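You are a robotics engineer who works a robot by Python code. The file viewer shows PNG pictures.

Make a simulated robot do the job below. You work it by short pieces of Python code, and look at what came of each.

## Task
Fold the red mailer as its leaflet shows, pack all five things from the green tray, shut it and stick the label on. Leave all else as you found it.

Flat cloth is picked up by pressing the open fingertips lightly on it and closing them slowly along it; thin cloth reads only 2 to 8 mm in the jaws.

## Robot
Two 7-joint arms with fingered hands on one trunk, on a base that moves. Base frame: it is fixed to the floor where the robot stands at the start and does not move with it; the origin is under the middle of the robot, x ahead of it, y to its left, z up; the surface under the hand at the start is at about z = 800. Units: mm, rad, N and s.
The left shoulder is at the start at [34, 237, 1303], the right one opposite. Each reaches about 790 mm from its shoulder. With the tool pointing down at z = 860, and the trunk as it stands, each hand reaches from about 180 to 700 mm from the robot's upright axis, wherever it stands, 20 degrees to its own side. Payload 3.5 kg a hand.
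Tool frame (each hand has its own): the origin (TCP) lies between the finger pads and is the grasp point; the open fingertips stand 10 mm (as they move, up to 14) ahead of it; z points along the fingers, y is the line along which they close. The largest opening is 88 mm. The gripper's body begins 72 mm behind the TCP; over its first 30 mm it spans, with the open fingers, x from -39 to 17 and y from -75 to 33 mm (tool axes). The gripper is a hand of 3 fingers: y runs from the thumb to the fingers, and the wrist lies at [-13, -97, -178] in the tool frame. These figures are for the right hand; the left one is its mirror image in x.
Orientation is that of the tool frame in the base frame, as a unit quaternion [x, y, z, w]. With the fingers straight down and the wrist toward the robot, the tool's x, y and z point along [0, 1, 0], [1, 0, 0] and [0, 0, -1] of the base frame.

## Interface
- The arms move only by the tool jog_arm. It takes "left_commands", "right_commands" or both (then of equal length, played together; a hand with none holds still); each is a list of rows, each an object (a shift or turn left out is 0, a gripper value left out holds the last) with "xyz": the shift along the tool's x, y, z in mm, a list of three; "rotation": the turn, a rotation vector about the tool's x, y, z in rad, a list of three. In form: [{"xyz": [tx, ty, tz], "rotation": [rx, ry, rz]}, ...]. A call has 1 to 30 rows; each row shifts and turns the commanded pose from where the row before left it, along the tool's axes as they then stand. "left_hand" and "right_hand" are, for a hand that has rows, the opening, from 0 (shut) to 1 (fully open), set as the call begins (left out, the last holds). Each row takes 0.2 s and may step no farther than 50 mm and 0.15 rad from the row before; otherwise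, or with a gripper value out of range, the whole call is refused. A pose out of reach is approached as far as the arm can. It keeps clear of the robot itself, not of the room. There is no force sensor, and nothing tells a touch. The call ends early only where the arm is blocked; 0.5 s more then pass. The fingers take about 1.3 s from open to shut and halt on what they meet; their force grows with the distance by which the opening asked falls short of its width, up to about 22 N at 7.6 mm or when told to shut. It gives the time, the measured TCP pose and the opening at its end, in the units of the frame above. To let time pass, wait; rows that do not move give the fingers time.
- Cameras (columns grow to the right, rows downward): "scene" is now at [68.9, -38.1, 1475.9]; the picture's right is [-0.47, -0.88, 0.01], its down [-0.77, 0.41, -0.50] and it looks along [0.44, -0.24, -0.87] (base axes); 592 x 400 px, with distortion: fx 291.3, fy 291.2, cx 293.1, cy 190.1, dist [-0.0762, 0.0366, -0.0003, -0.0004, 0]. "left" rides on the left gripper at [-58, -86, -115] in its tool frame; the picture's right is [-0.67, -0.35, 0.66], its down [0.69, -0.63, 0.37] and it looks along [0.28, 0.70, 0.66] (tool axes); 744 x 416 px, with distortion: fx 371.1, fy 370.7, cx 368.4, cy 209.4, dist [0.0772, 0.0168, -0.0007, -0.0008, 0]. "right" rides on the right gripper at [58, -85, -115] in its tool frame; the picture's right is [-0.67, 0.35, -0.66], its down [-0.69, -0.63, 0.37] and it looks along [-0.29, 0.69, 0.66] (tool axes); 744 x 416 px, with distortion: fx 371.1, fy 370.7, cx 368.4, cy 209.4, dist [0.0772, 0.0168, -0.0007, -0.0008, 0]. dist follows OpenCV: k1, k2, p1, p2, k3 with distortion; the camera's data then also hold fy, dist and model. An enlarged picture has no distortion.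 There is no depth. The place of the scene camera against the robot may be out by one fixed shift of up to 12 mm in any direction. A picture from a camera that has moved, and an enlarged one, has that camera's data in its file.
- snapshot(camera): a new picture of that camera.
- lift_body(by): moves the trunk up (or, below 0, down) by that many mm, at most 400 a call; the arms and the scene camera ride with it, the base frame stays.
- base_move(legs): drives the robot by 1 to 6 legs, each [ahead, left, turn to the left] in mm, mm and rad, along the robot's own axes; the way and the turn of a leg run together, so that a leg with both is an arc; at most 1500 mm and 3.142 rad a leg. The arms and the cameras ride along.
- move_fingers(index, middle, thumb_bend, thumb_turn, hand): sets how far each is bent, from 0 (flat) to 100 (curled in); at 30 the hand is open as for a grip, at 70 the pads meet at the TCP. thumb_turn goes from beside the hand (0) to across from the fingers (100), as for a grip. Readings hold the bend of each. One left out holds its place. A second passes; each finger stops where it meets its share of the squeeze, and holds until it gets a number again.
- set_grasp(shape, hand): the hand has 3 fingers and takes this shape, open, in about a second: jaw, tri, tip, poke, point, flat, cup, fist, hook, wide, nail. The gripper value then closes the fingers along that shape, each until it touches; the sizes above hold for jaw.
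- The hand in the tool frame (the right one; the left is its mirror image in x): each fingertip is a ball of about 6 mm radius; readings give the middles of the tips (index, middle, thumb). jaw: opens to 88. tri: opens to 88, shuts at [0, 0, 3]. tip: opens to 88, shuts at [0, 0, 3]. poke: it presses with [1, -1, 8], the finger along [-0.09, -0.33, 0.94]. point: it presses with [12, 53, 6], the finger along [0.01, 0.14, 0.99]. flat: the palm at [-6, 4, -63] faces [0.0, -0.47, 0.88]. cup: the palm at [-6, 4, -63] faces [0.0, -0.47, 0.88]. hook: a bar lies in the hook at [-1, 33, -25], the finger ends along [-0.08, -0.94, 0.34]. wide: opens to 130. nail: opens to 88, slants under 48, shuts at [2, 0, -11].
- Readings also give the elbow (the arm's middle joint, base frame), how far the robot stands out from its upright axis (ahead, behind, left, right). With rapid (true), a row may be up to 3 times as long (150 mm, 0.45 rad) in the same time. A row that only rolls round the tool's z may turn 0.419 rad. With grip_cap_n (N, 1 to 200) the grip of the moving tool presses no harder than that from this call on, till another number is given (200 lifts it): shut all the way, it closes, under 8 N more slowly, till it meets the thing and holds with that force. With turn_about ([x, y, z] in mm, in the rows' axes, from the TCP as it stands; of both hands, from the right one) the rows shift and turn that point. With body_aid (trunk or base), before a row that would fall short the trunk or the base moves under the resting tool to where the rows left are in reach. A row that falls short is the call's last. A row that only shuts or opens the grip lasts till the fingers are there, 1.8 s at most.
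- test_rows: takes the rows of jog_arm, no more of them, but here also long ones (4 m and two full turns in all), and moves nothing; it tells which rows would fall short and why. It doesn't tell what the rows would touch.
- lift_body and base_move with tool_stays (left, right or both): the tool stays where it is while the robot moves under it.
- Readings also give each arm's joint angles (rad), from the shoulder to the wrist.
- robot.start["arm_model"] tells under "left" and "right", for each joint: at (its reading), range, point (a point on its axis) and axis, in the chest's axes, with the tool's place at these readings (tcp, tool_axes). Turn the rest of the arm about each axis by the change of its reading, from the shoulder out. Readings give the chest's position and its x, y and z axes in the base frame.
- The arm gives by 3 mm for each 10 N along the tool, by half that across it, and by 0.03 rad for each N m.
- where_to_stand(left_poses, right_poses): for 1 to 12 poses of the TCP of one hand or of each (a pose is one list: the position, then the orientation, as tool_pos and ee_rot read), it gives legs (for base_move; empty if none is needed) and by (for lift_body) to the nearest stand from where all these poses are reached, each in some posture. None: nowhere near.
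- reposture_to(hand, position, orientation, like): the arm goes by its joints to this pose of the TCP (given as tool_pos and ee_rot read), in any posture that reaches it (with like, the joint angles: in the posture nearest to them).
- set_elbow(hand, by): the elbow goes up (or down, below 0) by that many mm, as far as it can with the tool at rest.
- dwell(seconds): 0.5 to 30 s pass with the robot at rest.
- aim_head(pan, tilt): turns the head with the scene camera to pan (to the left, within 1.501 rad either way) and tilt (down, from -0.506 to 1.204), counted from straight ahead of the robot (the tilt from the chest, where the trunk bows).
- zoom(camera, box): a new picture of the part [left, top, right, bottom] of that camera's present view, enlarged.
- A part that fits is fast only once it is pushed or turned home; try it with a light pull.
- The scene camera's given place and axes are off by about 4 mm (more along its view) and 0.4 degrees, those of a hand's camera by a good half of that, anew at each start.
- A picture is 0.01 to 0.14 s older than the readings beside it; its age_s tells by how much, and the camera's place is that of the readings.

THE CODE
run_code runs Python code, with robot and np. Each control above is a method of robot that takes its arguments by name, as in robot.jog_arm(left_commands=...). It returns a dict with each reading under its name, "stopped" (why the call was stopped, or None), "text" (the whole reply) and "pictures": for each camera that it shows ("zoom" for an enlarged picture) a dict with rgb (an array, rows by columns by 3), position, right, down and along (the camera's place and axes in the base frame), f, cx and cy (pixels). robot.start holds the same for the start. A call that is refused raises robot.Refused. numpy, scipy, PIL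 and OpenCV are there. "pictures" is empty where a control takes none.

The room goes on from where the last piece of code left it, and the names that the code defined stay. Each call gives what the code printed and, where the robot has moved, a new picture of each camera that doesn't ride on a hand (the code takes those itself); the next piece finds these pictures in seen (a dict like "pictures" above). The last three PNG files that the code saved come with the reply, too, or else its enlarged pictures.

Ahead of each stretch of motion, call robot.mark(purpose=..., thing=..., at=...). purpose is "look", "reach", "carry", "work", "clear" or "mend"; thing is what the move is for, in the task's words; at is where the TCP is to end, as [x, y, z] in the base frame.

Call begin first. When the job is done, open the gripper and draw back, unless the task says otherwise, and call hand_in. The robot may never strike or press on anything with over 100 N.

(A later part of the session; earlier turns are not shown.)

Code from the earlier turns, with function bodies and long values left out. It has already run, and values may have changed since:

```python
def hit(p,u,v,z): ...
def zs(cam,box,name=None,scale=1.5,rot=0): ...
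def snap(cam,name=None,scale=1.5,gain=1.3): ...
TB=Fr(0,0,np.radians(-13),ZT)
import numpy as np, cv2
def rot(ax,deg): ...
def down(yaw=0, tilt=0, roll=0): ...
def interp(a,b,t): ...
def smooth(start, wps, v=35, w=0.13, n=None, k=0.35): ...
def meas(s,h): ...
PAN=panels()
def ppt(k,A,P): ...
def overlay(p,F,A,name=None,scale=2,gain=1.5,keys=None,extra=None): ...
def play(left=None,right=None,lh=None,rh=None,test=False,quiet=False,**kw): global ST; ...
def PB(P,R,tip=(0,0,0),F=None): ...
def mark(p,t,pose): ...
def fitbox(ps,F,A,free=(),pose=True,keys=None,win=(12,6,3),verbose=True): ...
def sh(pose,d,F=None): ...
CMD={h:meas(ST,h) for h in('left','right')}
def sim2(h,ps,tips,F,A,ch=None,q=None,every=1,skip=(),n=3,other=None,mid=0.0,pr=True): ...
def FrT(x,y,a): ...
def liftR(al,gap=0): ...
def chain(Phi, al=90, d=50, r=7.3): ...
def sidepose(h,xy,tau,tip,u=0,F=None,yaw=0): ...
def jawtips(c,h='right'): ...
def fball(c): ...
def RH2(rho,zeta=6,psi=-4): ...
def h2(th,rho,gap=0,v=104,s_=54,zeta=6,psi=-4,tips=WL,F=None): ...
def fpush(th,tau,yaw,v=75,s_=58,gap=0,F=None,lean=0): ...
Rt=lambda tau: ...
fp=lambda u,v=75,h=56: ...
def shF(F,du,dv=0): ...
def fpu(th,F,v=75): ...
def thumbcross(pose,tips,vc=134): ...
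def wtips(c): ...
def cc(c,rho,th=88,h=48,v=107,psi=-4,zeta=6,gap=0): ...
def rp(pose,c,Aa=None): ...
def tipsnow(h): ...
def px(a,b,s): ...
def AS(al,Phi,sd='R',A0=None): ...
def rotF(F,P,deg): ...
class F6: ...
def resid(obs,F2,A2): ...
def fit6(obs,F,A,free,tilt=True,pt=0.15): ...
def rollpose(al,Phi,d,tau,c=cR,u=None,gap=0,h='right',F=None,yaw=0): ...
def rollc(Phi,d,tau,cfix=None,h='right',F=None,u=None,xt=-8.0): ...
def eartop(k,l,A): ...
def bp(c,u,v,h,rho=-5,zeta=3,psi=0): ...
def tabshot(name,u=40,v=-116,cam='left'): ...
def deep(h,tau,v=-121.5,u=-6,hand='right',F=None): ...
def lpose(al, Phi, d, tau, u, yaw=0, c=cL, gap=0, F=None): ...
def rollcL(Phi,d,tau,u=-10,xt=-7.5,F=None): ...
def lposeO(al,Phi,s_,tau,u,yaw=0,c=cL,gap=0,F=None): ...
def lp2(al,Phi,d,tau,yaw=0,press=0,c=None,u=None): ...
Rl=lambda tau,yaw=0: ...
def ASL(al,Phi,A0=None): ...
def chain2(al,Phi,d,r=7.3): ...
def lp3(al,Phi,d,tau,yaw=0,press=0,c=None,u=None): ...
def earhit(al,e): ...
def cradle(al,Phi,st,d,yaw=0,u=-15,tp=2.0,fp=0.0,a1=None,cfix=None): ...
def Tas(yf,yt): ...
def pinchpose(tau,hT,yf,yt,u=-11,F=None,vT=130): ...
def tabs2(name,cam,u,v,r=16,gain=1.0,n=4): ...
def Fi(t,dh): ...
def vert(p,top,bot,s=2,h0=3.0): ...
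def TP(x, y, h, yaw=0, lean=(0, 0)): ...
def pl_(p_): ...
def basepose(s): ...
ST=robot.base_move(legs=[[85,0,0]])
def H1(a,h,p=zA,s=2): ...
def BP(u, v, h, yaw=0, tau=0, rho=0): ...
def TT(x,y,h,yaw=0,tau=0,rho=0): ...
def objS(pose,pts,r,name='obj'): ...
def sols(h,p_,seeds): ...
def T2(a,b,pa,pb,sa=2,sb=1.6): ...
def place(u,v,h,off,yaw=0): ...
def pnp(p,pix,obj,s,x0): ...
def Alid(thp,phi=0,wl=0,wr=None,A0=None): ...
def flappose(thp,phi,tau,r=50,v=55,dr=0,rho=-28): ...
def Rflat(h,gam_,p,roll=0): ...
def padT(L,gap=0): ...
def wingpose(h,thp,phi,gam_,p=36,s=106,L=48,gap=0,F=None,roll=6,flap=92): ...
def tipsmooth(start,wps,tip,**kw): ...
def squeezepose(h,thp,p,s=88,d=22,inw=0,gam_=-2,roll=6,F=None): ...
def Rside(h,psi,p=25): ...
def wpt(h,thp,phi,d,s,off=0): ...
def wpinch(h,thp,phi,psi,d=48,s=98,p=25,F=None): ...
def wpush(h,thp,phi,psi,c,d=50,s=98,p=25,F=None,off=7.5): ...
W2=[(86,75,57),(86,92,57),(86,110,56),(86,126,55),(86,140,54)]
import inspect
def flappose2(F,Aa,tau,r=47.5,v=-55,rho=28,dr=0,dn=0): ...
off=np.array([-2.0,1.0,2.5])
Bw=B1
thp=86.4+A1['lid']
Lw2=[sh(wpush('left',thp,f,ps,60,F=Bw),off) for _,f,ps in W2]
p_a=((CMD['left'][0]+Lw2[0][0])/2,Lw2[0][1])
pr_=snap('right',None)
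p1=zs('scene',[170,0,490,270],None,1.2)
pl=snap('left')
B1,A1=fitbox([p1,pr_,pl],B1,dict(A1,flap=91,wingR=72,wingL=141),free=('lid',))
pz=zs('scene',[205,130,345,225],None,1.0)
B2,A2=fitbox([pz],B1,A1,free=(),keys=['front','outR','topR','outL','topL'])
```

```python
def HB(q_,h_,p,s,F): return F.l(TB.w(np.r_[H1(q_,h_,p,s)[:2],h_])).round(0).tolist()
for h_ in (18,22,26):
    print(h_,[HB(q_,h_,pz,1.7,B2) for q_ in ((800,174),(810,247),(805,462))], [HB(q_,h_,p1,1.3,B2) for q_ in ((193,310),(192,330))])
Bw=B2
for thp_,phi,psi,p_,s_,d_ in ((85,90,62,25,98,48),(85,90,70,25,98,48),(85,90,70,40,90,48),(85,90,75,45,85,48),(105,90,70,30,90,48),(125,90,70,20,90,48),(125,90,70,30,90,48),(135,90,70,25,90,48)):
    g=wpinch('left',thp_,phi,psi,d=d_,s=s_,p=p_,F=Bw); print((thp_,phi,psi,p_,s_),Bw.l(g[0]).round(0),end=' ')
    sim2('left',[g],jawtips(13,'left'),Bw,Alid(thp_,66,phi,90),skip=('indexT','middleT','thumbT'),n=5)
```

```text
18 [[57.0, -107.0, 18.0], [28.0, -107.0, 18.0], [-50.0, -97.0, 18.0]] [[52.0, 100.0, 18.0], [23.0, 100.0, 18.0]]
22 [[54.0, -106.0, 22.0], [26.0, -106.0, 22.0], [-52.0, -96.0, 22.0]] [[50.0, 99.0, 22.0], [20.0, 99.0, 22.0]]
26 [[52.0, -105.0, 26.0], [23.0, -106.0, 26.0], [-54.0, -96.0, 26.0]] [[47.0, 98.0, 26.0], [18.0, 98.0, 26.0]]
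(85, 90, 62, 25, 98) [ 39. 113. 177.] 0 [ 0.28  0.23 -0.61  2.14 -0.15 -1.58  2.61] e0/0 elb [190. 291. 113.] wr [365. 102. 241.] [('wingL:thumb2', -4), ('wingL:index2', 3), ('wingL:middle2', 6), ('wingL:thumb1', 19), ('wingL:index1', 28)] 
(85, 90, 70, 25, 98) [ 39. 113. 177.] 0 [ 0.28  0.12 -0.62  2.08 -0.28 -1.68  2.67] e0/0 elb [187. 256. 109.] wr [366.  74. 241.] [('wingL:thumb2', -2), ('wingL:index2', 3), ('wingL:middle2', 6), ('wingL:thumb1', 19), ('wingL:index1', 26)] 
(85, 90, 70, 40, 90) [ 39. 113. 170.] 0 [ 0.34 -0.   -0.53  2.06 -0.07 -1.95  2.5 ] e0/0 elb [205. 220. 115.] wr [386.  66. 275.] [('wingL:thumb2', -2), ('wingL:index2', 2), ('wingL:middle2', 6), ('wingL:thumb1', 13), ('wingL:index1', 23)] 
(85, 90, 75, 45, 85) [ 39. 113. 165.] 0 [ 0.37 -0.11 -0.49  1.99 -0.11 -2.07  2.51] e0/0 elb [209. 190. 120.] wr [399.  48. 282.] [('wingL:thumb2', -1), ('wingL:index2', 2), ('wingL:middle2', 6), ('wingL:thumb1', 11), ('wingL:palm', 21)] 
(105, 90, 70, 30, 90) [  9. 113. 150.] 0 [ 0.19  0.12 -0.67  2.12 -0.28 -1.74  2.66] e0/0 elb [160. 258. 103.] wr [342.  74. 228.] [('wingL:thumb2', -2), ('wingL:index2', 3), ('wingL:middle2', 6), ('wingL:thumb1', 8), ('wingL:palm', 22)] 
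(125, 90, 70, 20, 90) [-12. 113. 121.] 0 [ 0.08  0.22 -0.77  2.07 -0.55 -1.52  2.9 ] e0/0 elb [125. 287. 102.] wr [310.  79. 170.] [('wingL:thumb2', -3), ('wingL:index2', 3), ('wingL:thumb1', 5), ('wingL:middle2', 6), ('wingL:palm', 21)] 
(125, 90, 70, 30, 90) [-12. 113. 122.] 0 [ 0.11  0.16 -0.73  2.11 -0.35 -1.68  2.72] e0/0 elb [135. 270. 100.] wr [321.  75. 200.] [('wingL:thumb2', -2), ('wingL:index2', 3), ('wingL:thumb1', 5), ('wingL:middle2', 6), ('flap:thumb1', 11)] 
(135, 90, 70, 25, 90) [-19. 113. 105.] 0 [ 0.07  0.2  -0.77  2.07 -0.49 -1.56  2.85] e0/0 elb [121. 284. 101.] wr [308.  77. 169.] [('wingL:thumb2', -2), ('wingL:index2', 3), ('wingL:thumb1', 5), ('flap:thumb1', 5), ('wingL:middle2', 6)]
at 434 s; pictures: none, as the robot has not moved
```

```python
Bw=B2; thp0=84.6
bL=np.array([-1.6,1.5,4.7])   # cmd = target + bL
bRr=np.array([1.3,0.3,1.1])
PS,P0,S0,D0=66,38,92,48
def lidL(thp,fr=0.7,dz=0):
    R=rot([0,1,0],-fr*(thp-thp0))@Rside('left',PS,P0)
    return PB(wpt('left',thp,90,D0,S0)+[0,0,dz],R,[0,0,3.2],Bw)
LA=[wpush('left',thp0,f,ps,c,s=s_,p=p_,F=Bw) for f,ps,c,s_,p_ in ((128,56,52,97,27),(114,59,44,96,30),(100,62,40,94,34),(90,65,40,92,37))]
LB=[interp(LA[-1],lidL(thp0),0.55),lidL(thp0)]
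def guideR(thp,phi,tau,rho,c=30,d=44,s=102,gap=0):
    R=down(0)@rot([1,0,0],-tau)@rot([0,1,0],rho)
    return PB(wpt('right',thp,phi,d,s,7.5+gap),R,[4,0,3.2],Bw)
curR=meas(ST,'right')
gG0=guideR(thp0,72,55,38,gap=8); gG1=guideR(thp0,89,55,38)
w1=(curR[0]+Bw.R@np.array([-42,-14,4]),interp(curR,gG0,0.1)[1])
w2=(Bw.w([-4,-135,205]),interp(curR,gG0,0.6)[1])
RA=smooth(curR,[w1,w2,gG0],v=34,w=0.14)+[guideR(thp0,80,55,38),gG1]
print(len(RA)); 
for p in RA: print(Bw.l(p[0]).round(0),end=' ')
print()
AL=[Alid(thp0,70,f,72) for f in (128,114,100,90,90,90)]
qL,oL=sim2('left',LA+LB,jawtips(40,'left'),Bw,AL)
AR=[Alid(thp0,72,90,72)]*(len(RA)-2)+[Alid(thp0,66,90,80),Alid(thp0,66,90,89)]
qR,oR=sim2('right',RA,jawtips(36),Bw,AR,other=oL)
TH=[90,96,102,108,114,120,125]
LC=[lidL(t) for t in TH]; RC=[guideR(t,89,55-0.0*(t-thp0),38) for t in TH[:4]]
qL2,oL2=sim2('left',LC,jawtips(13,'left'),Bw,[Alid(t,66,90,89) for t in TH],q=qL,skip=('indexT','middleT','thumbT'))
qR2,oR2=sim2('right',RC,jawtips(36),Bw,[Alid(t,66,90,89) for t in TH],q=qR,other=oL2)
```

```text
8
[ 33. -62. 230.] [  9. -81. 227.] [   1. -112.  215.] [  10. -137.  199.] [  40. -143.  185.] [  54. -146.  179.] [  49. -132.  180.] [  47. -125.  180.] 
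0 [ 0.31  0.19 -0.68  2.13 -0.12 -1.6   2.56] e0/0 elb [197. 275. 113.] wr [355.  75. 246.] [('wingL:indexT', -6), ('wingL:middleT', -1), ('wingL:index2', 2)] 
1 [ 0.3   0.15 -0.65  2.14 -0.1  -1.69  2.53] e0/0 elb [194. 266. 111.] wr [357.  77. 254.] [('wingL:indexT', -6), ('wingL:middleT', -1), ('wingL:index2', 2)] 
2 [ 0.3   0.11 -0.61  2.14 -0.06 -1.79  2.49] e0/0 elb [194. 253. 110.] wr [362.  78. 264.] [('wingL:indexT', -4), ('wingL:middleT', 1), ('wingL:index2', 3)] 
3 [ 0.31  0.06 -0.58  2.12 -0.06 -1.87  2.48] e0/0 elb [195. 239. 111.] wr [369.  74. 270.] [('wingL:indexT', -4), ('wingL:middleT', 1), ('wingL:index2', 2)] 
4 [ 0.32  0.06 -0.55  2.11 -0.05 -1.87  2.47] e0/0 elb [200. 239. 112.] wr [376.  77. 271.] [('wingL:indexT', 2), ('wingL:middleT', 6), ('wingL:index2', 8)] 
5 [ 0.33  0.06 -0.54  2.1  -0.04 -1.87  2.47] e0/0 elb [203. 239. 113.] wr [382.  79. 272.] [('wingL:indexT', 7), ('wingL:thumb2', 8), ('wingL:middleT', 11)] 
0 [ 0.44  0.74 -0.93  2.08 -1.11 -0.96  2.29] e0/0 elb [ 229. -414.  187.] wr [ 367. -162.  178.] [('flap:index2', -8), ('flap:middleT', -6), ('flap:middle2', -6)] ('cam', 'wrist', 90)
1 [ 0.36  0.83 -0.92  2.18 -1.09 -0.95  2.31] e0/0 elb [ 206. -437.  196.] wr [ 341. -184.  183.] [('flap:middleT', 7), ('flap:middle2', 8), ('flap:indexT', 12)] ('cam', 'wrist', 110)
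2 [ 0.3   0.95 -0.88  2.22 -1.08 -0.89  2.42] e0/0 elb [ 186. -464.  218.] wr [ 332. -219.  182.] [('wingR:middleT', 26), ('flap:middleT', 27), ('flap:indexT', 28)] ('cam', 'wrist', 147)
3 [ 0.28  1.04 -0.84  2.18 -1.09 -0.8   2.57] e0/0 elb [ 180. -482.  239.] wr [ 342. -252.  180.] [('wingR:middleT', 4), ('wingR:indexT', 9), ('wingR:middle2', 14)] ('cam', 'wrist', 176)
4 [ 0.35  1.05 -0.84  2.08 -1.1  -0.7   2.66] e0/0 elb [ 196. -481.  245.] wr [ 374. -265.  177.] [('wingR:indexT', 2), ('wingR:thumbT', 2), ('wingR:index2', 4)] ('cam', 'wrist', 192)
5 [ 0.38  1.04 -0.84  2.02 -1.11 -0.64  2.71] e0/0 elb [ 204. -479.  247.] wr [ 389. -271.  176.] [('wingR:thumbT', 8), ('wingR:indexT', 8), ('wingR:thumb2', 10)] ('cam', 'wrist', 200)
6 [ 0.39  1.02 -0.86  2.04 -1.06 -0.67  2.64] e0/0 elb [ 207. -474.  241.] wr [ 385. -258.  176.] [('wingR:indexT', -1), ('wingR:thumbT', 1), ('wingR:index2', 2)] ('cam', 'wrist', 187)
7 [ 0.4   1.   -0.87  2.05 -1.03 -0.68  2.61] e0/0 elb [ 210. -471.  238.] wr [ 384. -251.  176.] [('wingR:indexT', -2), ('wingR:index2', 1), ('wingR:thumbT', 2)] ('cam', 'wrist', 181)
0 [ 0.29  0.11 -0.6   2.12 -0.11 -1.81  2.53] e0/0 elb [192. 255. 110.] wr [367.  80. 256.] [('wingL:thumb2', -2), ('wingL:index2', 2), ('wingL:middle2', 7)] 
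1 [ 0.25  0.17 -0.66  2.13 -0.21 -1.73  2.6 ] e0/0 elb [180. 272. 108.] wr [352.  81. 236.] [('wingL:thumb2', -2), ('wingL:index2', 2), ('wingL:middle2', 7)] 
2 [ 0.22  0.22 -0.72  2.12 -0.32 -1.66  2.69] e0/0 elb [169. 287. 107.] wr [338.  82. 216.] [('wingL:thumb2', -2), ('wingL:index2', 2), ('wingL:middle2', 7)] 
3 [ 0.19  0.26 -0.78  2.1  -0.44 -1.6   2.78] e0/0 elb [159. 300. 108.] wr [326.  82. 194.] [('wingL:thumb2', -3), ('wingL:index2', 2), ('wingL:middle2', 7)] 
4 [ 0.16  0.3  -0.82  2.07 -0.56 -1.55  2.89] e0/0 elb [151. 309. 108.] wr [316.  83. 171.] [('wingL:thumb2', -3), ('wingL:index2', 2), ('wingL:middle2', 7)] 
5 [ 0.12  0.3  -0.84  2.02 -0.72 -1.46  2.97] e0/0 elb [136. 310. 107.] wr [308.  83. 148.] [('wingL:thumb2', -3), ('wingL:index2', 2), ('wingL:middle2', 7)] 
6 [ 0.01  0.22 -0.77  1.97 -0.96 -1.27  2.97] e0/0 elb [103. 288. 101.] wr [303.  83. 127.] [('wingL:thumb2', -3), ('wingL:index2', 2), ('wingL:middle2', 7)] 
0 [ 0.37  1.01 -0.87  2.07 -1.05 -0.69  2.61] e0/0 elb [ 203. -472.  236.] wr [ 374. -250.  173.] [('wingR:indexT', -2), ('wingR:index2', 1), ('wingR:thumbT', 2)] ('cam', 'wrist', 177)
1 [ 0.35  1.01 -0.88  2.09 -1.07 -0.71  2.62] e0/0 elb [ 196. -473.  234.] wr [ 363. -250.  168.] [('wingR:indexT', -2), ('wingR:index2', 1), ('wingR:thumbT', 2)] ('cam', 'wrist', 173)
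2 [ 0.32  1.   -0.89  2.1  -1.1  -0.72  2.63] e0/0 elb [ 189. -474.  231.] wr [ 354. -249.  161.] [('wingR:indexT', -2), ('wingR:index2', 2), ('wingR:thumbT', 2)] ('cam', 'wrist', 170)
3 [ 0.29  1.   -0.89  2.1  -1.14 -0.74  2.65] e0/0 elb [ 182. -474.  228.] wr [ 344. -249.  154.] [('wingR:indexT', -2), ('wingR:thumbT', 2), ('wingR:index2', 2)] ('cam', 'wrist', 168)
at 434 s; pictures: none, as the robot has not moved
```

```python
def lidL(thp,dz=0):
    D=thp-thp0; r_=0.7*D if D<18 else 12.6+0.2*(D-18)
    R=rot([0,1,0],-r_)@Rside('left',PS,P0)
    return PB(wpt('left',thp,90,D0,S0)+[0,0,dz],R,[0,0,3.2],Bw)
w2=(Bw.w([-8,-140,205]),interp(curR,gG0,0.6)[1])
RA=smooth(curR,[w1,w2,gG0],v=34,w=0.14)+[guideR(thp0,80,55,38,gap=1),guideR(thp0,88,55,38,gap=1)]
cL=lambda ps:[sh(p,bL,Bw) for p in ps]; cR=lambda ps:[sh(p,bRr,Bw) for p in ps]
print(len(RA))
play(left=cL(LA+LB),right=cR(RA),test=True)
mark('reach','lid wings of the red mailer (one hand at each)',lidL(thp0))
play(left=cL(LA),right=cR(RA[:4]),lh=(40-13)/131,rh=(36-13)/87,quiet=True)
play(left=cL(LB),right=cR(RA[4:]),lh=0)
pr_=snap('right',None); p1=zs('scene',[170,0,490,270],None,1.2); pl=snap('left')
B1,A1=fitbox([p1,pr_,pl],Bw,dict(A1,flap=66,wingR=88,wingL=90),free=('lid','flap','wingR','wingL'))
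overlay(p1,B1,A1,'a.png',scale=1.3); overlay(pr_,B1,A1,'b.png',scale=1.3); overlay(pl,B1,A1,'c.png',scale=1.3)
```

```text
9
every row is in reach
left fingertips at the last pose, as now bent (base frame): [[590.0, -10.0, 973.0], [582.0, -5.0, 963.0], [548.0, -53.0, 971.0]]
right fingertips at the last pose, as now bent (base frame): [[511.0, -257.0, 981.0], [517.0, -271.0, 977.0], [505.0, -260.0, 972.0]]
left B [ 38.8 113.  174.6] err [ 1.5 -2.4 -2.3] rot [ 0.1  0.5 -0.2] w 0.0 bend [72.0, 72.0, 74.0, 100.0]
    tips [[42.2, 109.8, 178.0], [34.6, 115.2, 165.4], [38.6, 114.5, 173.4]] tool [[-5.5, -1.4, 1.4], [10.1, 0.1, 2.0], [1.5, 1.2, 0.1]] 
    q [0.33, 0.072, -0.529, 2.121, -0.005, -1.894, 2.463] elb [202. 241. 114.]
right B [  36.2 -125.4  179.6] err [-0.5  0.8 -1.3] rot [-0.3 -0.1  0.2] w 21.3 bend [60.0, 60.0, 60.0, 100.0]
    tips [[45.5, -119.9, 194.3], [52.7, -131.9, 189.4], [27.6, -123.0, 163.0]] tool [[5.2, 17.3, 2.8], [-9.6, 17.6, 2.8], [0.2, -18.6, 3.2]] 
    q [0.408, 1.009, -0.883, 2.061, -1.021, -0.689, 2.601] elb [ 209. -474.  239.]
fit n 120 med 0.31 TB [518.3 -14.7] ang -12.6 {'lid': np.float64(-3.0), 'flap': np.float64(73.0), 'wingR': np.float64(84.9), 'wingL': np.float64(90.0)}
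at 438 s; pictures: scene, a.png, b.png, c.png
```

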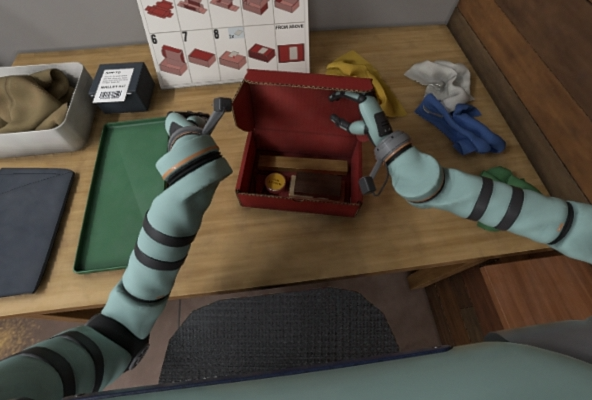

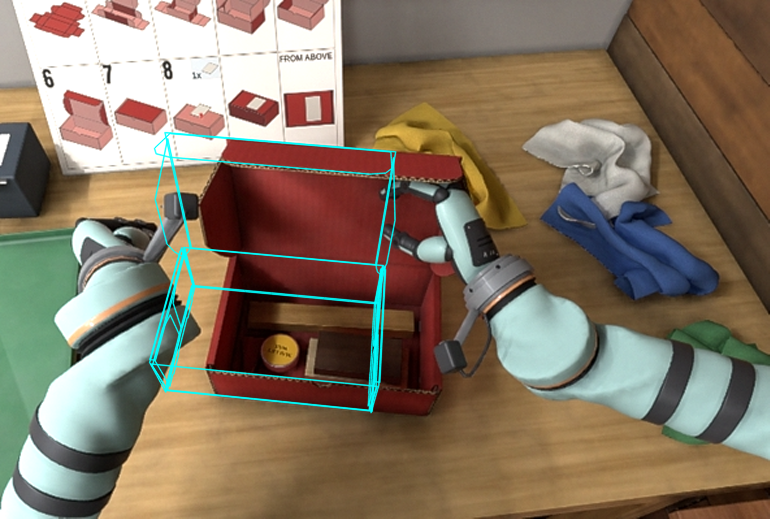

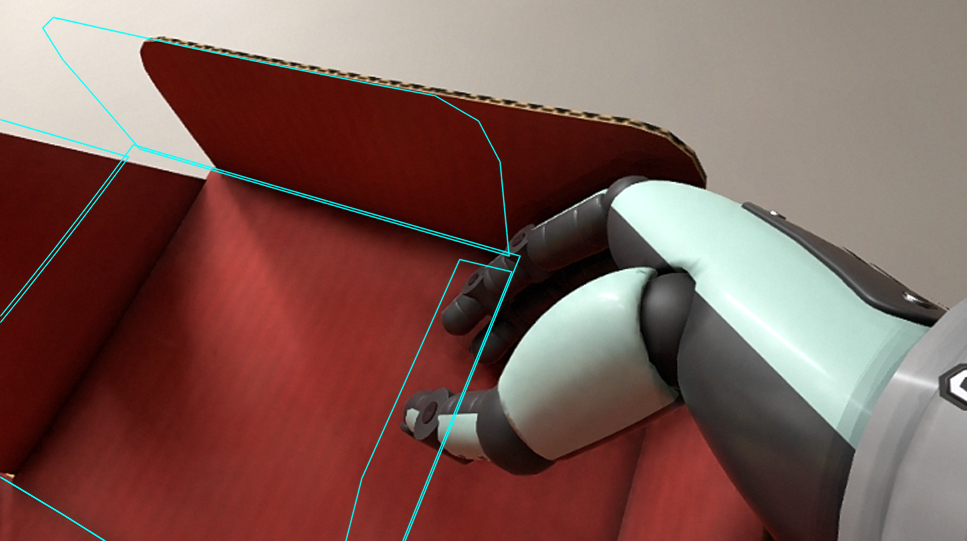

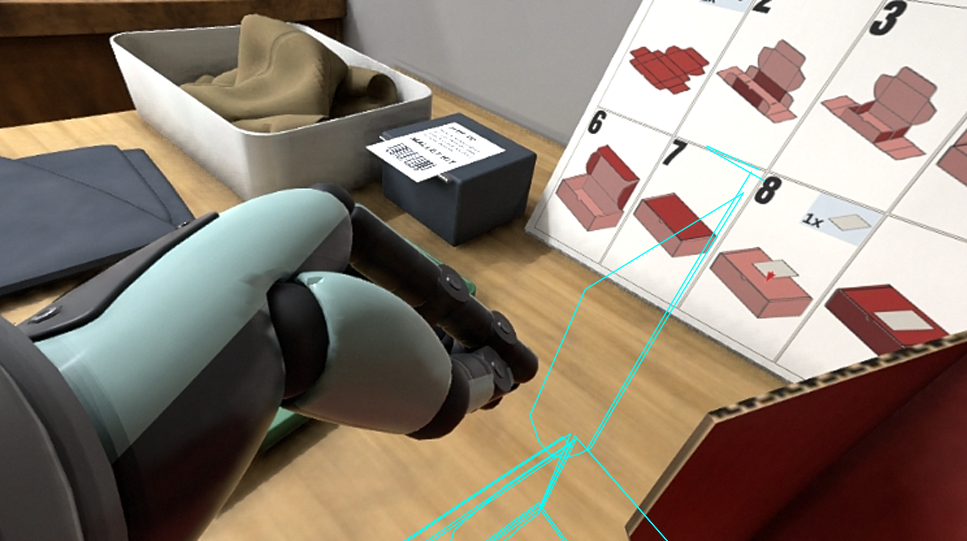

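```python
Bg=FrT(520,-75,-12)
Bn,An=fitbox([p1],Bg,dict(A1,lid=-2,flap=70,wingR=60,wingL=72),free=(),keys=['front','outR','topR','outL','topL','lid','flap'],win=(20,12,6))
Bn,An=fitbox([p1,pr_,pl],Bn,An,free=('lid','flap','wingL'),keys=['front','outR','topR','outL','topL','lid','flap','wingL'],win=(12,6,3))
overlay(p1,Bn,An,'a.png',scale=1.3); overlay(pr_,Bn,An,'b.png',scale=1.3)
pz=zs('scene',[300,50,420,170],None); overlay(pz,Bn,An,'c.png',scale=1.6)
print(Bn.l(meas(ST,'right')[0]),Bn.l(meas(ST,'left')[0]))
```

```text
fit n 254 med 1.12 TB [504.6 -78.6] ang -11.9 {}
fit n 314 med 1.05 TB [504.1 -76.4] ang -12.45 {'lid': np.float64(-3.2), 'flap': np.float64(75.3), 'wingL': np.float64(72.9)}
[ 62.81  -51.729 179.6  ] [ 15.078 181.931 174.6  ]
at 438 s; pictures: a.png, b.png, c.png
```

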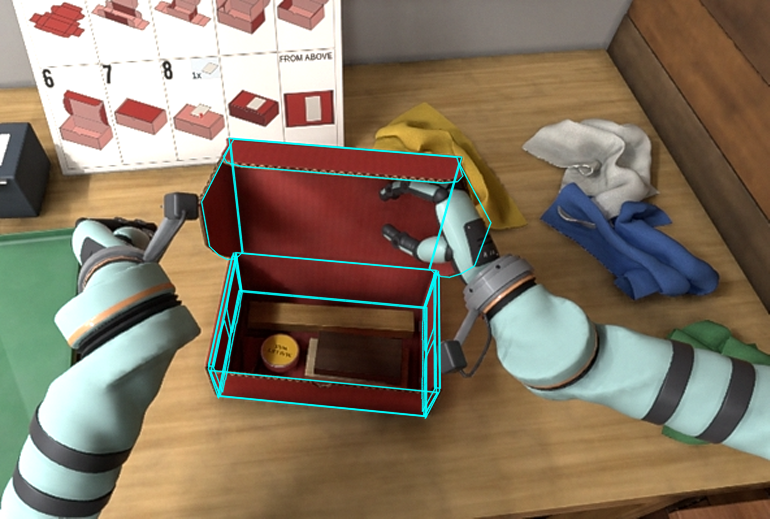

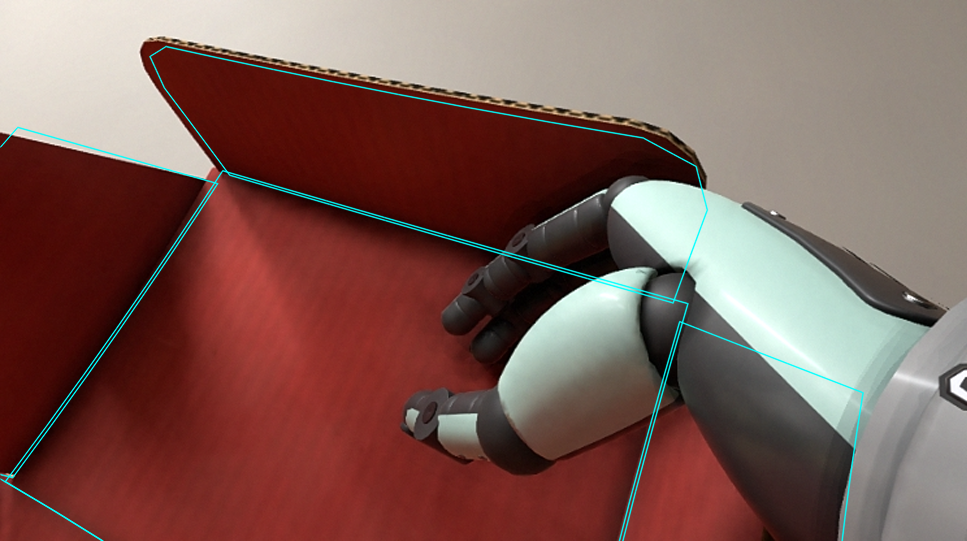

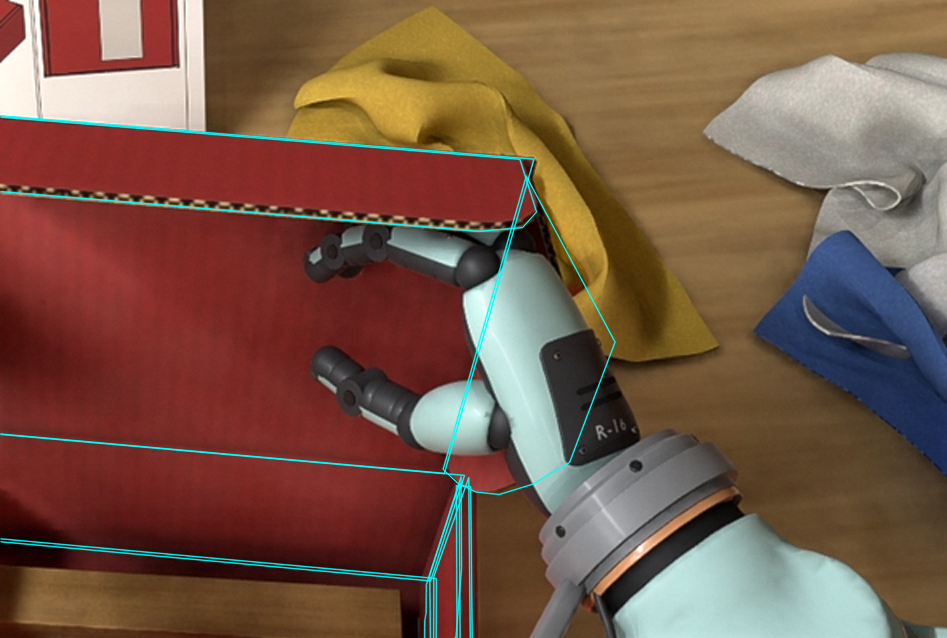

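```python
Bw=Bn; thp0=86.4+An['lid']; print(thp0)
CMD['left']=meas(ST,'left'); CMD['right']=meas(ST,'right')
curL=CMD['left']; curR=CMD['right']
A0=Alid(thp0,73,73,70)
print('now'); sim2('right',[curR],jawtips(36),Bw,A0,n=6)
gL0=wpinch('left',thp0,73,58,d=47,s=S0,p=P0,F=Bw)
preL=(gL0[0]+Bw.R@np.array([-33,12,10]),gL0[1])
LA=smooth(curL,[preL,gL0],v=26,w=0.14)
for p in LA: print(Bw.l(p[0]).round(0),end=' ')
print(); qL,oL=sim2('left',LA,jawtips(46,'left'),Bw,A0)
gG0=guideR(thp0,72,55,42,gap=9)
w1=(curR[0]+Bw.R@np.array([-62,0,0]),curR[1])
w2=(Bw.w([-12,-100,182]),interp(curR,gG0,0.5)[1])
w3=(Bw.w([-2,-148,182]),gG0[1])
RA=smooth(curR,[w1,w2,w3,gG0],v=34,w=0.14)
for p in RA: print(Bw.l(p[0]).round(0),end=' ')
print(); qR,oR=sim2('right',RA,jawtips(36),Bw,A0,other=oL)
```

```text
83.1985266997755
now
0 [ 0.41  1.01 -0.88  2.05 -1.02 -0.68  2.6 ] e0/0 elb [ 213. -474.  239.] wr [ 385. -252.  177.] [('wingR:palm', -5), ('lid:middleT', 6), ('flap:index1', 7), ('flap:middle1', 7), ('lid:middle2', 8), ('flap:index2', 10)] 
[ 14. 172. 176.] [ 13. 156. 180.] [ 18. 139. 181.] [ 37. 130. 175.] [ 45. 127. 173.] 
0 [ 0.34  0.09 -0.54  2.13  0.03 -1.87  2.43] e0/0 elb [208. 245. 114.] wr [379.  82. 277.] [('wingL:thumbT', 19), ('wingL:thumb2', 25), ('wingL:indexT', 51)] 
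1 [ 0.35  0.13 -0.56  2.16  0.11 -1.82  2.37] e0/0 elb [211. 256. 115.] wr [375.  87. 280.] [('wingL:thumbT', 16), ('wingL:thumb2', 24), ('wingL:indexT', 33)] 
2 [ 0.38  0.16 -0.57  2.15  0.18 -1.76  2.32] e0/0 elb [220. 266. 119.] wr [378.  88. 280.] [('wingL:indexT', 14), ('wingL:thumbT', 18), ('wingL:middleT', 19)] 
3 [ 0.42  0.16 -0.58  2.07  0.17 -1.71  2.33] e0/0 elb [233. 262. 124.] wr [395.  77. 275.] [('wingL:indexT', 12), ('wingL:thumb2', 14), ('wingL:thumbT', 15)] 
4 [ 0.45  0.15 -0.58  2.03  0.16 -1.69  2.33] e0/0 elb [239. 259. 127.] wr [402.  72. 272.] [('wingL:indexT', 11), ('wingL:thumb2', 13), ('wingL:middleT', 15)] 
[ 45. -52. 180.] [ 16. -52. 180.] [ -4. -71. 181.] [ -10. -100.  182.] [  -6. -129.  182.] [  14. -147.  181.] [  44. -147.  180.] [  57. -146.  180.] 
0 [ 0.38  1.02 -0.89  2.11 -1.01 -0.72  2.58] e0/0 elb [ 204. -476.  238.] wr [ 368. -248.  177.] [('wingR:palm', 7), ('flap:middle1', 14), ('flap:index1', 14)] ('cam', 'wrist', 183)
1 [ 0.32  1.03 -0.9   2.19 -1.   -0.77  2.53] e0/0 elb [ 189. -480.  236.] wr [ 339. -242.  177.] [('flap:middle1', 28), ('wingR:palm', 29), ('flap:middle2', 29)] ('indexT', 'thumbT', 164)
2 [ 0.23  1.08 -0.89  2.26 -1.04 -0.82  2.57] e0/0 elb [ 167. -491.  243.] wr [ 313. -253.  176.] [('flap:middle2', 39), ('wingR:middle1', 41), ('wingR:middle2', 42)] ('indexT', 'thumbT', 166)
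3 [ 0.15  1.15 -0.84  2.29 -1.1  -0.85  2.68] e0/0 elb [ 145. -503.  258.] wr [ 297. -274.  176.] [('wingR:middle2', 29), ('wingR:middleT', 35), ('wingR:middle1', 37)] ('index2', 'cam', 183)
4 [ 0.08  1.21 -0.79  2.28 -1.15 -0.88  2.8 ] e0/0 elb [ 131. -513.  274.] wr [ 292. -297.  175.] [('wingR:middleT', 14), ('wingR:middle2', 16), ('wingR:indexT', 26)] ('index2', 'cam', 204)
5 [ 0.08  1.23 -0.75  2.22 -1.18 -0.87  2.89] e0/0 elb [ 132. -516.  282.] wr [ 305. -315.  173.] [('wingR:indexT', 4), ('wingR:middleT', 8), ('wingR:index2', 9)] ('index2', 'cam', 225)
6 [ 0.15  1.21 -0.75  2.14 -1.18 -0.81  2.91] e0/0 elb [ 148. -513.  277.] wr [ 334. -321.  172.] [('wingR:thumbT', 3), ('wingR:indexT', 4), ('wingR:index2', 6)] ('indexT', 'thumbT', 233)
7 [ 0.19  1.2  -0.75  2.1  -1.18 -0.79  2.92] e0/0 elb [ 156. -510.  275.] wr [ 347. -323.  171.] [('wingR:thumbT', 7), ('wingR:indexT', 8), ('wingR:thumb2', 9)] ('indexT', 'thumbT', 234)
at 438 s; pictures: none, as the robot has not moved
```

```python
for tau,rho in ((55,42),(55,30),(45,30),(35,30),(25,30),(35,20),(65,35)):
    g=guideR(thp0,88,tau,rho); g2=guideR(108,88,tau,rho); print((tau,rho),end=' ')
    q,_=sim2('right',[g],jawtips(36),Bw,Alid(thp0,73,90,88),n=5); print('        ',end=' '); sim2('right',[g2],jawtips(36),Bw,Alid(108,73,90,88),n=5,q=q)
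def wedge(thp,phi,a,r,v=-25,rho=15,F=None):
    F=F or Bw; Aa=Alid(thp,phi)
    Pf=ppt('lid',Aa,[[300.5-a,v,-7.5]])[0]; Pt=ppt('flap',Aa,[[300.5+r,v,-7.5]])[0]
    y=Pf-Pt; c=np.linalg.norm(y); y/=c; tau=np.degrees(np.arctan2(y[2],y[0]))
    return PB((Pf+Pt)/2,down(0)@rot([1,0,0],-tau)@rot([0,1,0],rho),[0,0,5.0],F),c,tau
for args in ((125,73,36,38),(128,100,38,36),(135,120,38,35),(150,120,38,33),(163,120,38,31)):
    for rho in (0,15,25):
        g,c,tau=wedge(*args,rho=rho); print(args,rho,'c %.0f tau %.0f'%(c,tau),Bw.l(g[0]).round(0),end=' ')
        sim2('right',[g],jawtips(c),Bw,Alid(args[0],args[1],88,88),n=5)
```

```text
(55, 42) 0 [ 0.2   1.14 -0.76  2.13 -1.12 -0.78  2.8 ] e0/0 elb [ 159. -502.  260.] wr [ 345. -302.  172.] [('wingR:indexT', -2), ('wingR:thumbT', 1), ('wingR:index2', 2), ('wingR:thumb2', 6), ('wingR:middleT', 7)] 
         0 [ 0.09  1.12 -0.8   2.17 -1.22 -0.86  2.83] e0/0 elb [ 134. -501.  251.] wr [ 304. -293.  149.] [('wingR:indexT', -2), ('wingR:thumbT', 1), ('wingR:index2', 2), ('wingR:thumb2', 6), ('wingR:middleT', 8)] 
(55, 30) 0 [ 0.22  1.1  -0.79  2.23 -0.77 -0.99  2.42] e0/0 elb [ 164. -495.  249.] wr [ 331. -270.  186.] [('wingR:indexT', -2), ('wingR:index2', 1), ('wingR:thumbT', 2), ('wingR:thumb2', 5), ('wingR:middleT', 10)] 
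         0 [ 0.11  1.07 -0.84  2.27 -0.91 -1.04  2.46] e0/0 elb [ 137. -492.  237.] wr [ 290. -261.  163.] [('wingR:indexT', -2), ('wingR:index2', 1), ('wingR:thumbT', 2), ('wingR:thumb2', 5), ('wingR:middleT', 10)] 
(45, 30) 0 [ 0.29  1.17 -0.8   2.3  -0.44 -1.01  2.32] e0/0 elb [ 178. -505.  273.] wr [ 335. -270.  217.] [('wingR:indexT', -2), ('wingR:index2', 1), ('wingR:thumbT', 2), ('wingR:thumb2', 5), ('wingR:middleT', 10)] 
         0 [ 0.17  1.14 -0.83  2.35 -0.58 -1.06  2.36] e0/0 elb [ 151. -502.  257.] wr [ 294. -261.  194.] [('wingR:indexT', -2), ('wingR:index2', 1), ('wingR:thumbT', 2), ('wingR:thumb2', 5), ('wingR:middleT', 10)] 
(35, 30) 0 [ 0.4   1.26 -0.83  2.35 -0.12 -1.04  2.28] e0/0 elb [ 196. -512.  302.] wr [ 344. -272.  247.] [('wingR:indexT', -2), ('wingR:index2', 1), ('wingR:thumbT', 2), ('wingR:thumb2', 5), ('wingR:middleT', 10)] 
         0 [ 0.27  1.22 -0.86  2.41 -0.26 -1.1   2.32] e0/0 elb [ 171. -511.  284.] wr [ 303. -263.  224.] [('wingR:indexT', -2), ('wingR:index2', 1), ('wingR:thumbT', 2), ('wingR:thumb2', 5), ('wingR:middleT', 10)] 
(25, 30) 0 [ 0.54  1.34 -0.88  2.36  0.18 -1.03  2.26] e0/0 elb [ 213. -516.  334.] wr [ 357. -275.  274.] [('wingR:indexT', -2), ('wingR:index2', 1), ('wingR:thumbT', 2), ('wingR:thumb2', 5), ('wingR:middleT', 10)] 
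         0 [ 0.41  1.31 -0.9   2.45  0.04 -1.12  2.32] e0/0 elb [ 192. -517.  315.] wr [ 316. -266.  251.] [('wingR:indexT', -2), ('wingR:index2', 1), ('wingR:thumbT', 2), ('wingR:thumb2', 5), ('wingR:middleT', 10)] 
(35, 20) 0 [ 0.44  1.17 -0.83  2.39  0.08 -1.33  2.14] e0/0 elb [ 211. -499.  283.] wr [ 340. -244.  260.] [('wingR:indexT', -1), ('wingR:index2', 0), ('wingR:thumbT', 3), ('wingR:thumb2', 4), ('wingR:middleT', 11)] 
         0 [ 0.33  1.13 -0.88  2.46 -0.06 -1.39  2.17] e0/0 elb [ 187. -497.  263.] wr [ 300. -235.  237.] [('wingR:indexT', -1), ('wingR:index2', 0), ('wingR:thumbT', 3), ('wingR:thumb2', 4), ('wingR:middleT', 11)] 
(65, 35) 0 [ 0.18  1.05 -0.78  2.1  -1.21 -0.93  2.71] e0/0 elb [ 155. -489.  236.] wr [ 339. -284.  151.] [('wingR:indexT', -2), ('wingR:index2', 1), ('wingR:thumbT', 2), ('wingR:thumb2', 6), ('wingR:middleT', 9)] 
         0 [ 0.08  1.03 -0.83  2.13 -1.31 -1.01  2.74] e0/0 elb [ 130. -486.  227.] wr [ 298. -275.  128.] [('wingR:indexT', -2), ('wingR:index2', 1), ('wingR:thumbT', 2), ('wingR:thumb2', 5), ('wingR:middleT', 9)] 
(125, 73, 36, 38) 0 c 68 tau -17 [ -9. -25. 187.] 0 [ 1.32  0.86 -1.16  2.06  1.79 -2.    2.32] e0/0 elb [ 386. -383.  379.] wr [ 449. -103.  386.] [('lid:indexT', -3), ('lid:middleT', -3), ('flap:thumbT', -1), ('lid:index2', 6), ('lid:middle2', 6)] 
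(125, 73, 36, 38) 15 c 68 tau -17 [ -9. -26. 187.] 0 [ 1.22  1.   -1.11  2.17  1.59 -1.68  2.27] e0/0 elb [ 357. -424.  373.] wr [ 436. -148.  377.] [('lid:middleT', -4), ('lid:indexT', -1), ('flap:thumbT', -1), ('lid:middle2', 4), ('lid:index2', 7)] 
(125, 73, 36, 38) 25 c 68 tau -17 [-10. -27. 187.] 0 [ 1.14  1.09 -1.09  2.22  1.44 -1.45  2.26] e0/0 elb [ 335. -448.  370.] wr [ 426. -175.  365.] [('lid:middleT', -5), ('lid:indexT', -1), ('flap:thumbT', -1), ('lid:middle2', 2), ('lid:index2', 7)] 
(128, 100, 38, 36) 0 c 59 tau -3 [-11. -25. 174.] 0 [ 1.27  0.83 -1.22  2.21  1.54 -2.13  2.52] e0/0 elb [ 385. -379.  360.] wr [401. -92. 358.] [('lid:indexT', -3), ('lid:middleT', -2), ('flap:thumbT', -1), ('lid:index2', 5), ('lid:middle2', 6)] 
(128, 100, 38, 36) 15 c 59 tau -3 [-11. -26. 174.] 0 [ 0.98  0.89 -0.97  2.3   1.29 -1.94  2.37] e0/0 elb [ 341. -418.  305.] wr [ 390. -138.  348.] [('lid:middleT', -4), ('lid:indexT', -2), ('flap:thumbT', -1), ('lid:middle2', 4), ('flap:thumb2', 6)] 
(128, 100, 38, 36) 25 c 59 tau -3 [-11. -27. 174.] 0 [ 0.92  1.   -0.98  2.34  1.11 -1.64  2.33] e0/0 elb [ 318. -445.  311.] wr [ 383. -166.  335.] [('lid:middleT', -5), ('lid:indexT', -1), ('flap:thumbT', -1), ('lid:middle2', 2), ('flap:thumb2', 5)] 
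(135, 120, 38, 35) 0 c 50 tau 12 [-18. -25. 159.] 0 [ 1.54  0.77 -1.68  2.31  1.32 -2.13  2.92] e0/0 elb [ 407. -343.  414.] wr [349. -81. 313.] [('lid:indexT', -3), ('lid:middleT', -2), ('flap:thumbT', -1), ('flap:thumb2', 5), ('lid:index2', 5)] 
(135, 120, 38, 35) 15 c 50 tau 12 [-18. -26. 159.] 0 [ 0.64  0.69 -0.86  2.39  0.8  -2.1   2.2 ] e0/0 elb [ 287. -392.  206.] wr [ 341. -127.  303.] [('lid:middleT', -3), ('lid:indexT', -2), ('flap:thumbT', -1), ('lid:middle2', 4), ('flap:thumb2', 5)] 
(135, 120, 38, 35) 25 c 50 tau 12 [-18. -27. 158.] 0 [ 0.63  0.84 -0.9   2.42  0.65 -1.75  2.22] e0/0 elb [ 275. -430.  232.] wr [ 338. -156.  291.] [('lid:middleT', -4), ('lid:indexT', -1), ('flap:thumbT', -1), ('lid:middle2', 3), ('flap:thumb2', 4)] 
(150, 120, 38, 33) 0 c 49 tau 25 [-37. -25. 131.] 0 [ 0.33  0.32 -0.88  2.29  0.11 -2.14  1.75] e0/0 elb [ 202. -306.  120.] wr [301. -70. 252.] [('lid:indexT', -3), ('lid:middleT', -2), ('flap:thumbT', -1), ('flap:thumb2', 4), ('lid:index2', 5)] 
(150, 120, 38, 33) 15 c 49 tau 25 [-37. -26. 131.] 0 [ 0.39  0.59 -0.94  2.38  0.18 -1.87  1.98] e0/0 elb [ 218. -379.  155.] wr [ 295. -117.  243.] [('lid:middleT', -3), ('lid:indexT', -2), ('flap:thumbT', -1), ('lid:middle2', 4), ('flap:thumb2', 4)] 
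(150, 120, 38, 33) 25 c 49 tau 25 [-36. -27. 131.] 0 [ 0.38  0.74 -0.96  2.4   0.09 -1.6   2.07] e0/0 elb [ 212. -417.  178.] wr [ 294. -146.  231.] [('lid:middleT', -4), ('lid:indexT', -1), ('flap:thumbT', -1), ('lid:middle2', 3), ('flap:thumb2', 4)] 
(163, 120, 38, 31) 0 c 48 tau 36 [-47. -25. 104.] 0 [ 0.26  0.38 -1.04  2.2  -0.27 -1.93  1.83] e0/0 elb [ 177. -325.  118.] wr [272. -64. 192.] [('lid:indexT', -3), ('lid:middleT', -2), ('flap:thumbT', -1), ('flap:thumb2', 4), ('lid:index2', 5)] 
(163, 120, 38, 31) 15 c 48 tau 36 [-46. -26. 104.] 0 [ 0.24  0.57 -1.04  2.28 -0.31 -1.63  1.95] e0/0 elb [ 173. -378.  139.] wr [ 268. -111.  184.] [('lid:middleT', -4), ('lid:indexT', -2), ('flap:thumbT', -1), ('flap:thumb2', 4), ('lid:middle2', 4)] 
(163, 120, 38, 31) 25 c 48 tau 36 [-46. -27. 104.] 0 [ 0.23  0.69 -1.04  2.29 -0.39 -1.39  2.06] e0/0 elb [ 169. -410.  158.] wr [ 269. -141.  174.] [('lid:middleT', -4), ('lid:indexT', -1), ('flap:thumbT', -1), ('lid:middle2', 3), ('flap:thumb2', 4)]
at 438 s; pictures: none, as the robot has not moved
```

```python
TG,RG=45,32
gG0=guideR(thp0,72,TG,RG,gap=10)
w1=(curR[0]+Bw.R@np.array([-62,2,0]),curR[1])
w2=(Bw.w([-18,-100,182]),interp(curR,gG0,0.5)[1])
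w3=(Bw.w([-4,-156,182]),gG0[1])
RA=smooth(curR,[w1,w2,w3,gG0],v=34,w=0.14)
for p in RA: print(Bw.l(p[0]).round(0),end=' ')
print(); qR,oR=sim2('right',RA,jawtips(36),Bw,A0,n=2)
LA1=[curL]*2+LA[:3]
mark('mend','lid wings of the red mailer (box slid; hands go to the wings again)',RA[5])
play(left=LA1,right=RA[:6],lh=(46-13)/131)
pr_=snap('right',None); p1=zs('scene',[190,0,510,270],None,1.2); pl=snap('left')
B1,A1=fitbox([p1,pr_,pl],Bw,dict(An,flap=73,wingR=70,wingL=73),free=('lid','flap','wingR','wingL'))
overlay(p1,B1,A1,'a.png',scale=1.3); overlay(pr_,B1,A1,'b.png',scale=1.3); overlay(pl,B1,A1,'c.png',scale=1.3)
```

```text
[ 44. -51. 180.] [ 13. -51. 180.] [ -8. -73. 181.] [ -15. -103.  182.] [  -9. -134.  182.] [  12. -153.  182.] [  43. -149.  181.] [  57. -147.  180.] 
0 [ 0.38  1.02 -0.89  2.11 -1.   -0.72  2.57] e0/0 elb [ 204. -476.  238.] wr [ 367. -247.  177.] [('wingR:palm', 8), ('flap:middle1', 15)] 
1 [ 0.32  1.03 -0.91  2.2  -0.99 -0.78  2.52] e0/0 elb [ 188. -480.  235.] wr [ 336. -240.  177.] [('flap:middle1', 29), ('flap:middle2', 30)] 
2 [ 0.23  1.09 -0.89  2.31 -0.9  -0.86  2.46] e0/0 elb [ 167. -492.  245.] wr [ 305. -248.  186.] [('flap:middle2', 41), ('wingR:middle1', 43)] 
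3 [ 0.16  1.16 -0.84  2.39 -0.8  -0.94  2.45] e0/0 elb [ 147. -506.  263.] wr [ 285. -262.  198.] [('wingR:middle2', 31), ('wingR:middleT', 35)] 
4 [ 0.1   1.24 -0.78  2.42 -0.7  -0.98  2.47] e0/0 elb [ 136. -517.  285.] wr [ 279. -280.  208.] [('wingR:middleT', 16), ('wingR:middle2', 20)] 
5 [ 0.11  1.29 -0.74  2.39 -0.61 -0.98  2.48] e0/0 elb [ 139. -522.  298.] wr [ 293. -294.  215.] [('wingR:indexT', 8), ('wingR:index2', 12)] 
6 [ 0.2   1.26 -0.75  2.31 -0.56 -0.93  2.45] e0/0 elb [ 158. -518.  293.] wr [ 325. -297.  214.] [('wingR:thumbT', 5), ('wingR:indexT', 7)] 
7 [ 0.24  1.24 -0.75  2.26 -0.55 -0.9   2.44] e0/0 elb [ 167. -515.  290.] wr [ 339. -298.  213.] [('wingR:thumb2', 8), ('wingR:thumbT', 8)] 
left B [ 32.4  71.5 178.1] err [-0.1  1.4 -2.7] rot [-0.2  0.3  0.2] w 30.9 bend [55.0, 56.0, 57.0, 100.0]
    tips [[52.1, 84.0, 179.8], [43.5, 89.4, 168.3], [18.1, 53.7, 176.0]] tool [[-5.0, 22.6, 3.4], [10.2, 20.7, 2.6], [0.7, -22.7, 2.8]] 
    q [0.393, 0.215, -0.597, 2.162, 0.213, -1.778, 2.386] elb [226. 277. 123.]
right B [ -36.2 -214.4  180. ] err [-0.9 -0.5 -1.5] rot [-0.  -0.  -0.2] w 21.3 bend [60.0, 60.0, 60.0, 100.0]
    tips [[-23.3, -211.2, 192.5], [-20.3, -224.7, 187.2], [-46.8, -210.2, 165.0]] tool [[5.2, 17.3, 2.8], [-9.6, 17.6, 2.8], [0.2, -18.6, 3.2]] 
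    q [0.105, 1.283, -0.742, 2.396, -0.611, -0.988, 2.471] elb [ 138. -525.  298.]
fit n 436 med 0.64 TB [504.1 -77.4] ang -12.52 {'lid': np.float64(-3.1), 'flap': np.float64(72.8), 'wingR': np.float64(72.0), 'wingL': np.float64(71.8)}
at 440 s; pictures: scene, a.png, b.png, c.png
```

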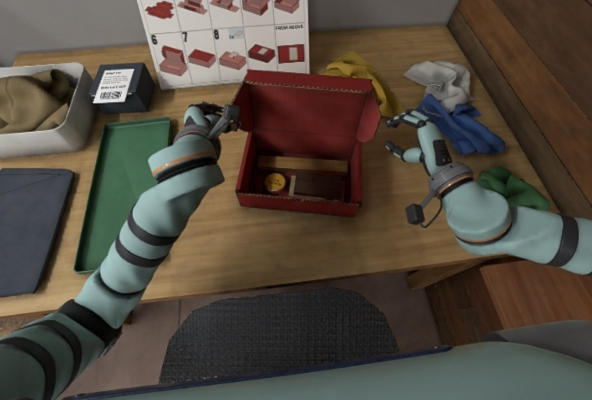

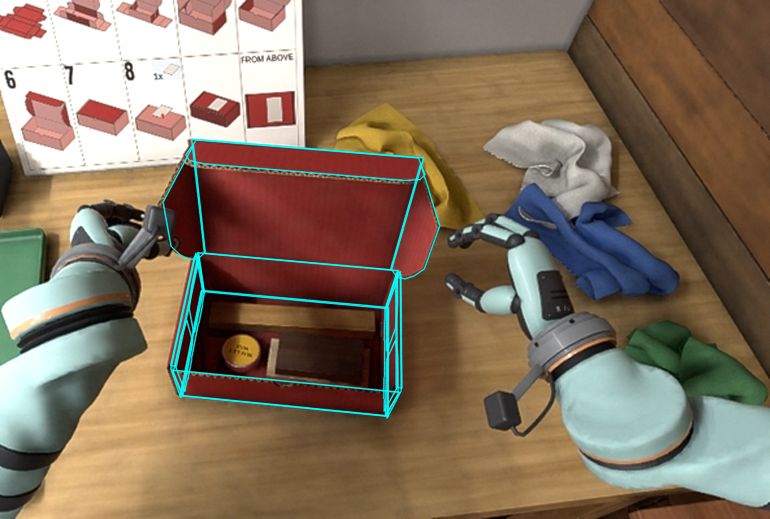

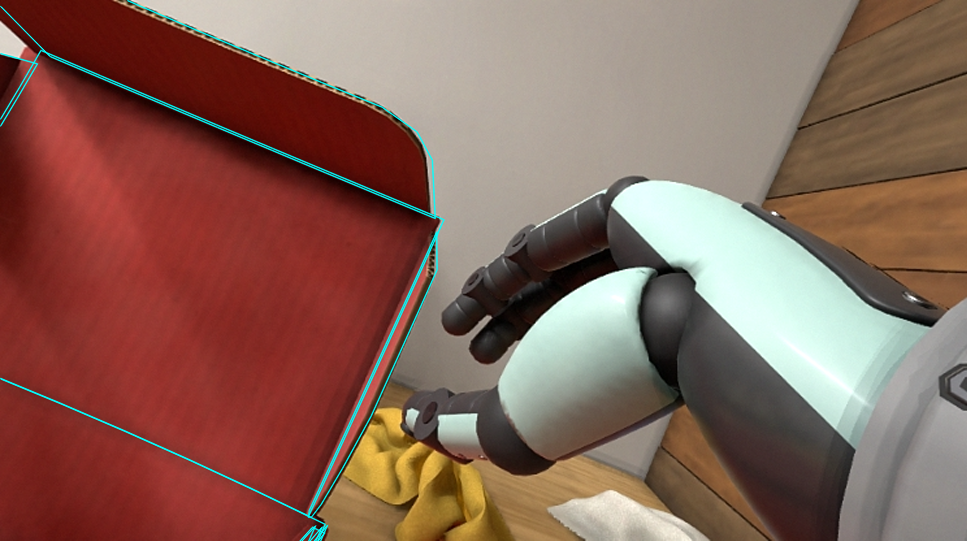

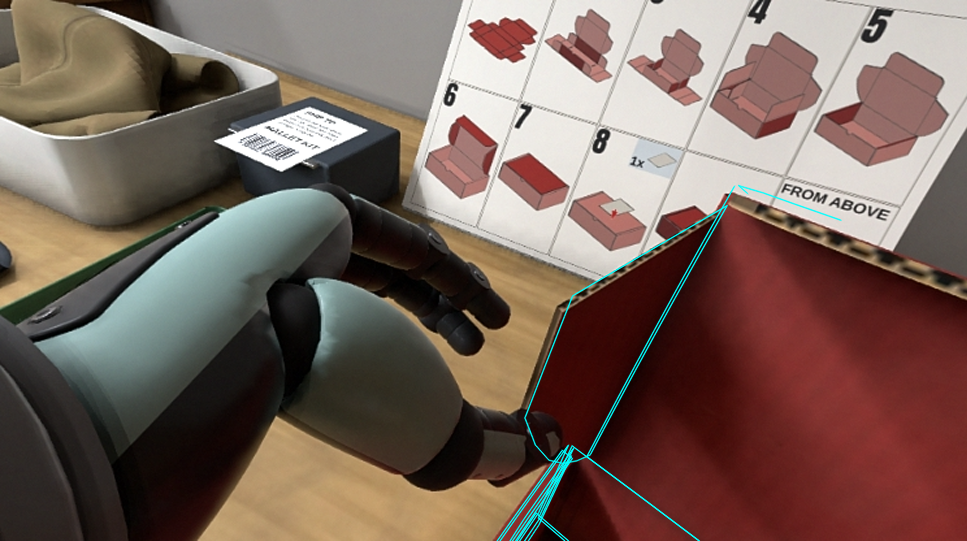

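```python
B=Bw=B1; thp0=86.4+A1['lid']
bL=np.array([0,-1.0,2.7]); bRr=np.array([0.8,0.5,1.5])
gL0=wpinch('left',thp0,72,58,d=47,s=S0,p=P0,F=Bw); gG0=guideR(thp0,72,TG,RG,gap=7)
mark('reach','lid wings of the red mailer',gL0)
play(left=cL([interp(meas(ST,'left'),gL0,0.65),gL0]),right=cR([sh(RA[6],[0,-3,0]),gG0]),quiet=True)
play(left=cL([gL0]),lh=0)
pl=snap('left','b.png',1.3)
```

```text
left B [ 45.4 126.7 174.5] err [ 0.  -0.2 -0.8] rot [-0.2  0.3 -0.1] w 0.0 bend [71.0, 71.0, 69.0, 100.0]
    tips [[52.4, 126.9, 176.9], [43.1, 131.6, 164.2], [43.0, 121.1, 173.3]] tool [[-5.5, 3.8, 3.1], [10.9, 2.9, 2.7], [0.4, -6.1, 1.5]] 
    q [0.464, 0.188, -0.602, 2.044, 0.202, -1.719, 2.382] elb [245. 267. 134.]
right B [  55.4 -145.   179.8] err [-1.  -0.9 -1.9] rot [ 0.  -0.2 -0.2] w 21.3 bend [60.0, 60.0, 60.0, 100.0]
    tips [[67.3, -139.1, 192.3], [73.1, -151.7, 187.0], [44.1, -143.1, 164.8]] tool [[5.2, 17.3, 2.8], [-9.6, 17.6, 2.8], [0.2, -18.6, 3.2]] 
    q [0.244, 1.239, -0.761, 2.276, -0.539, -0.916, 2.435] elb [ 169. -519.  291.]
at 443 s; pictures: scene, b.png
```

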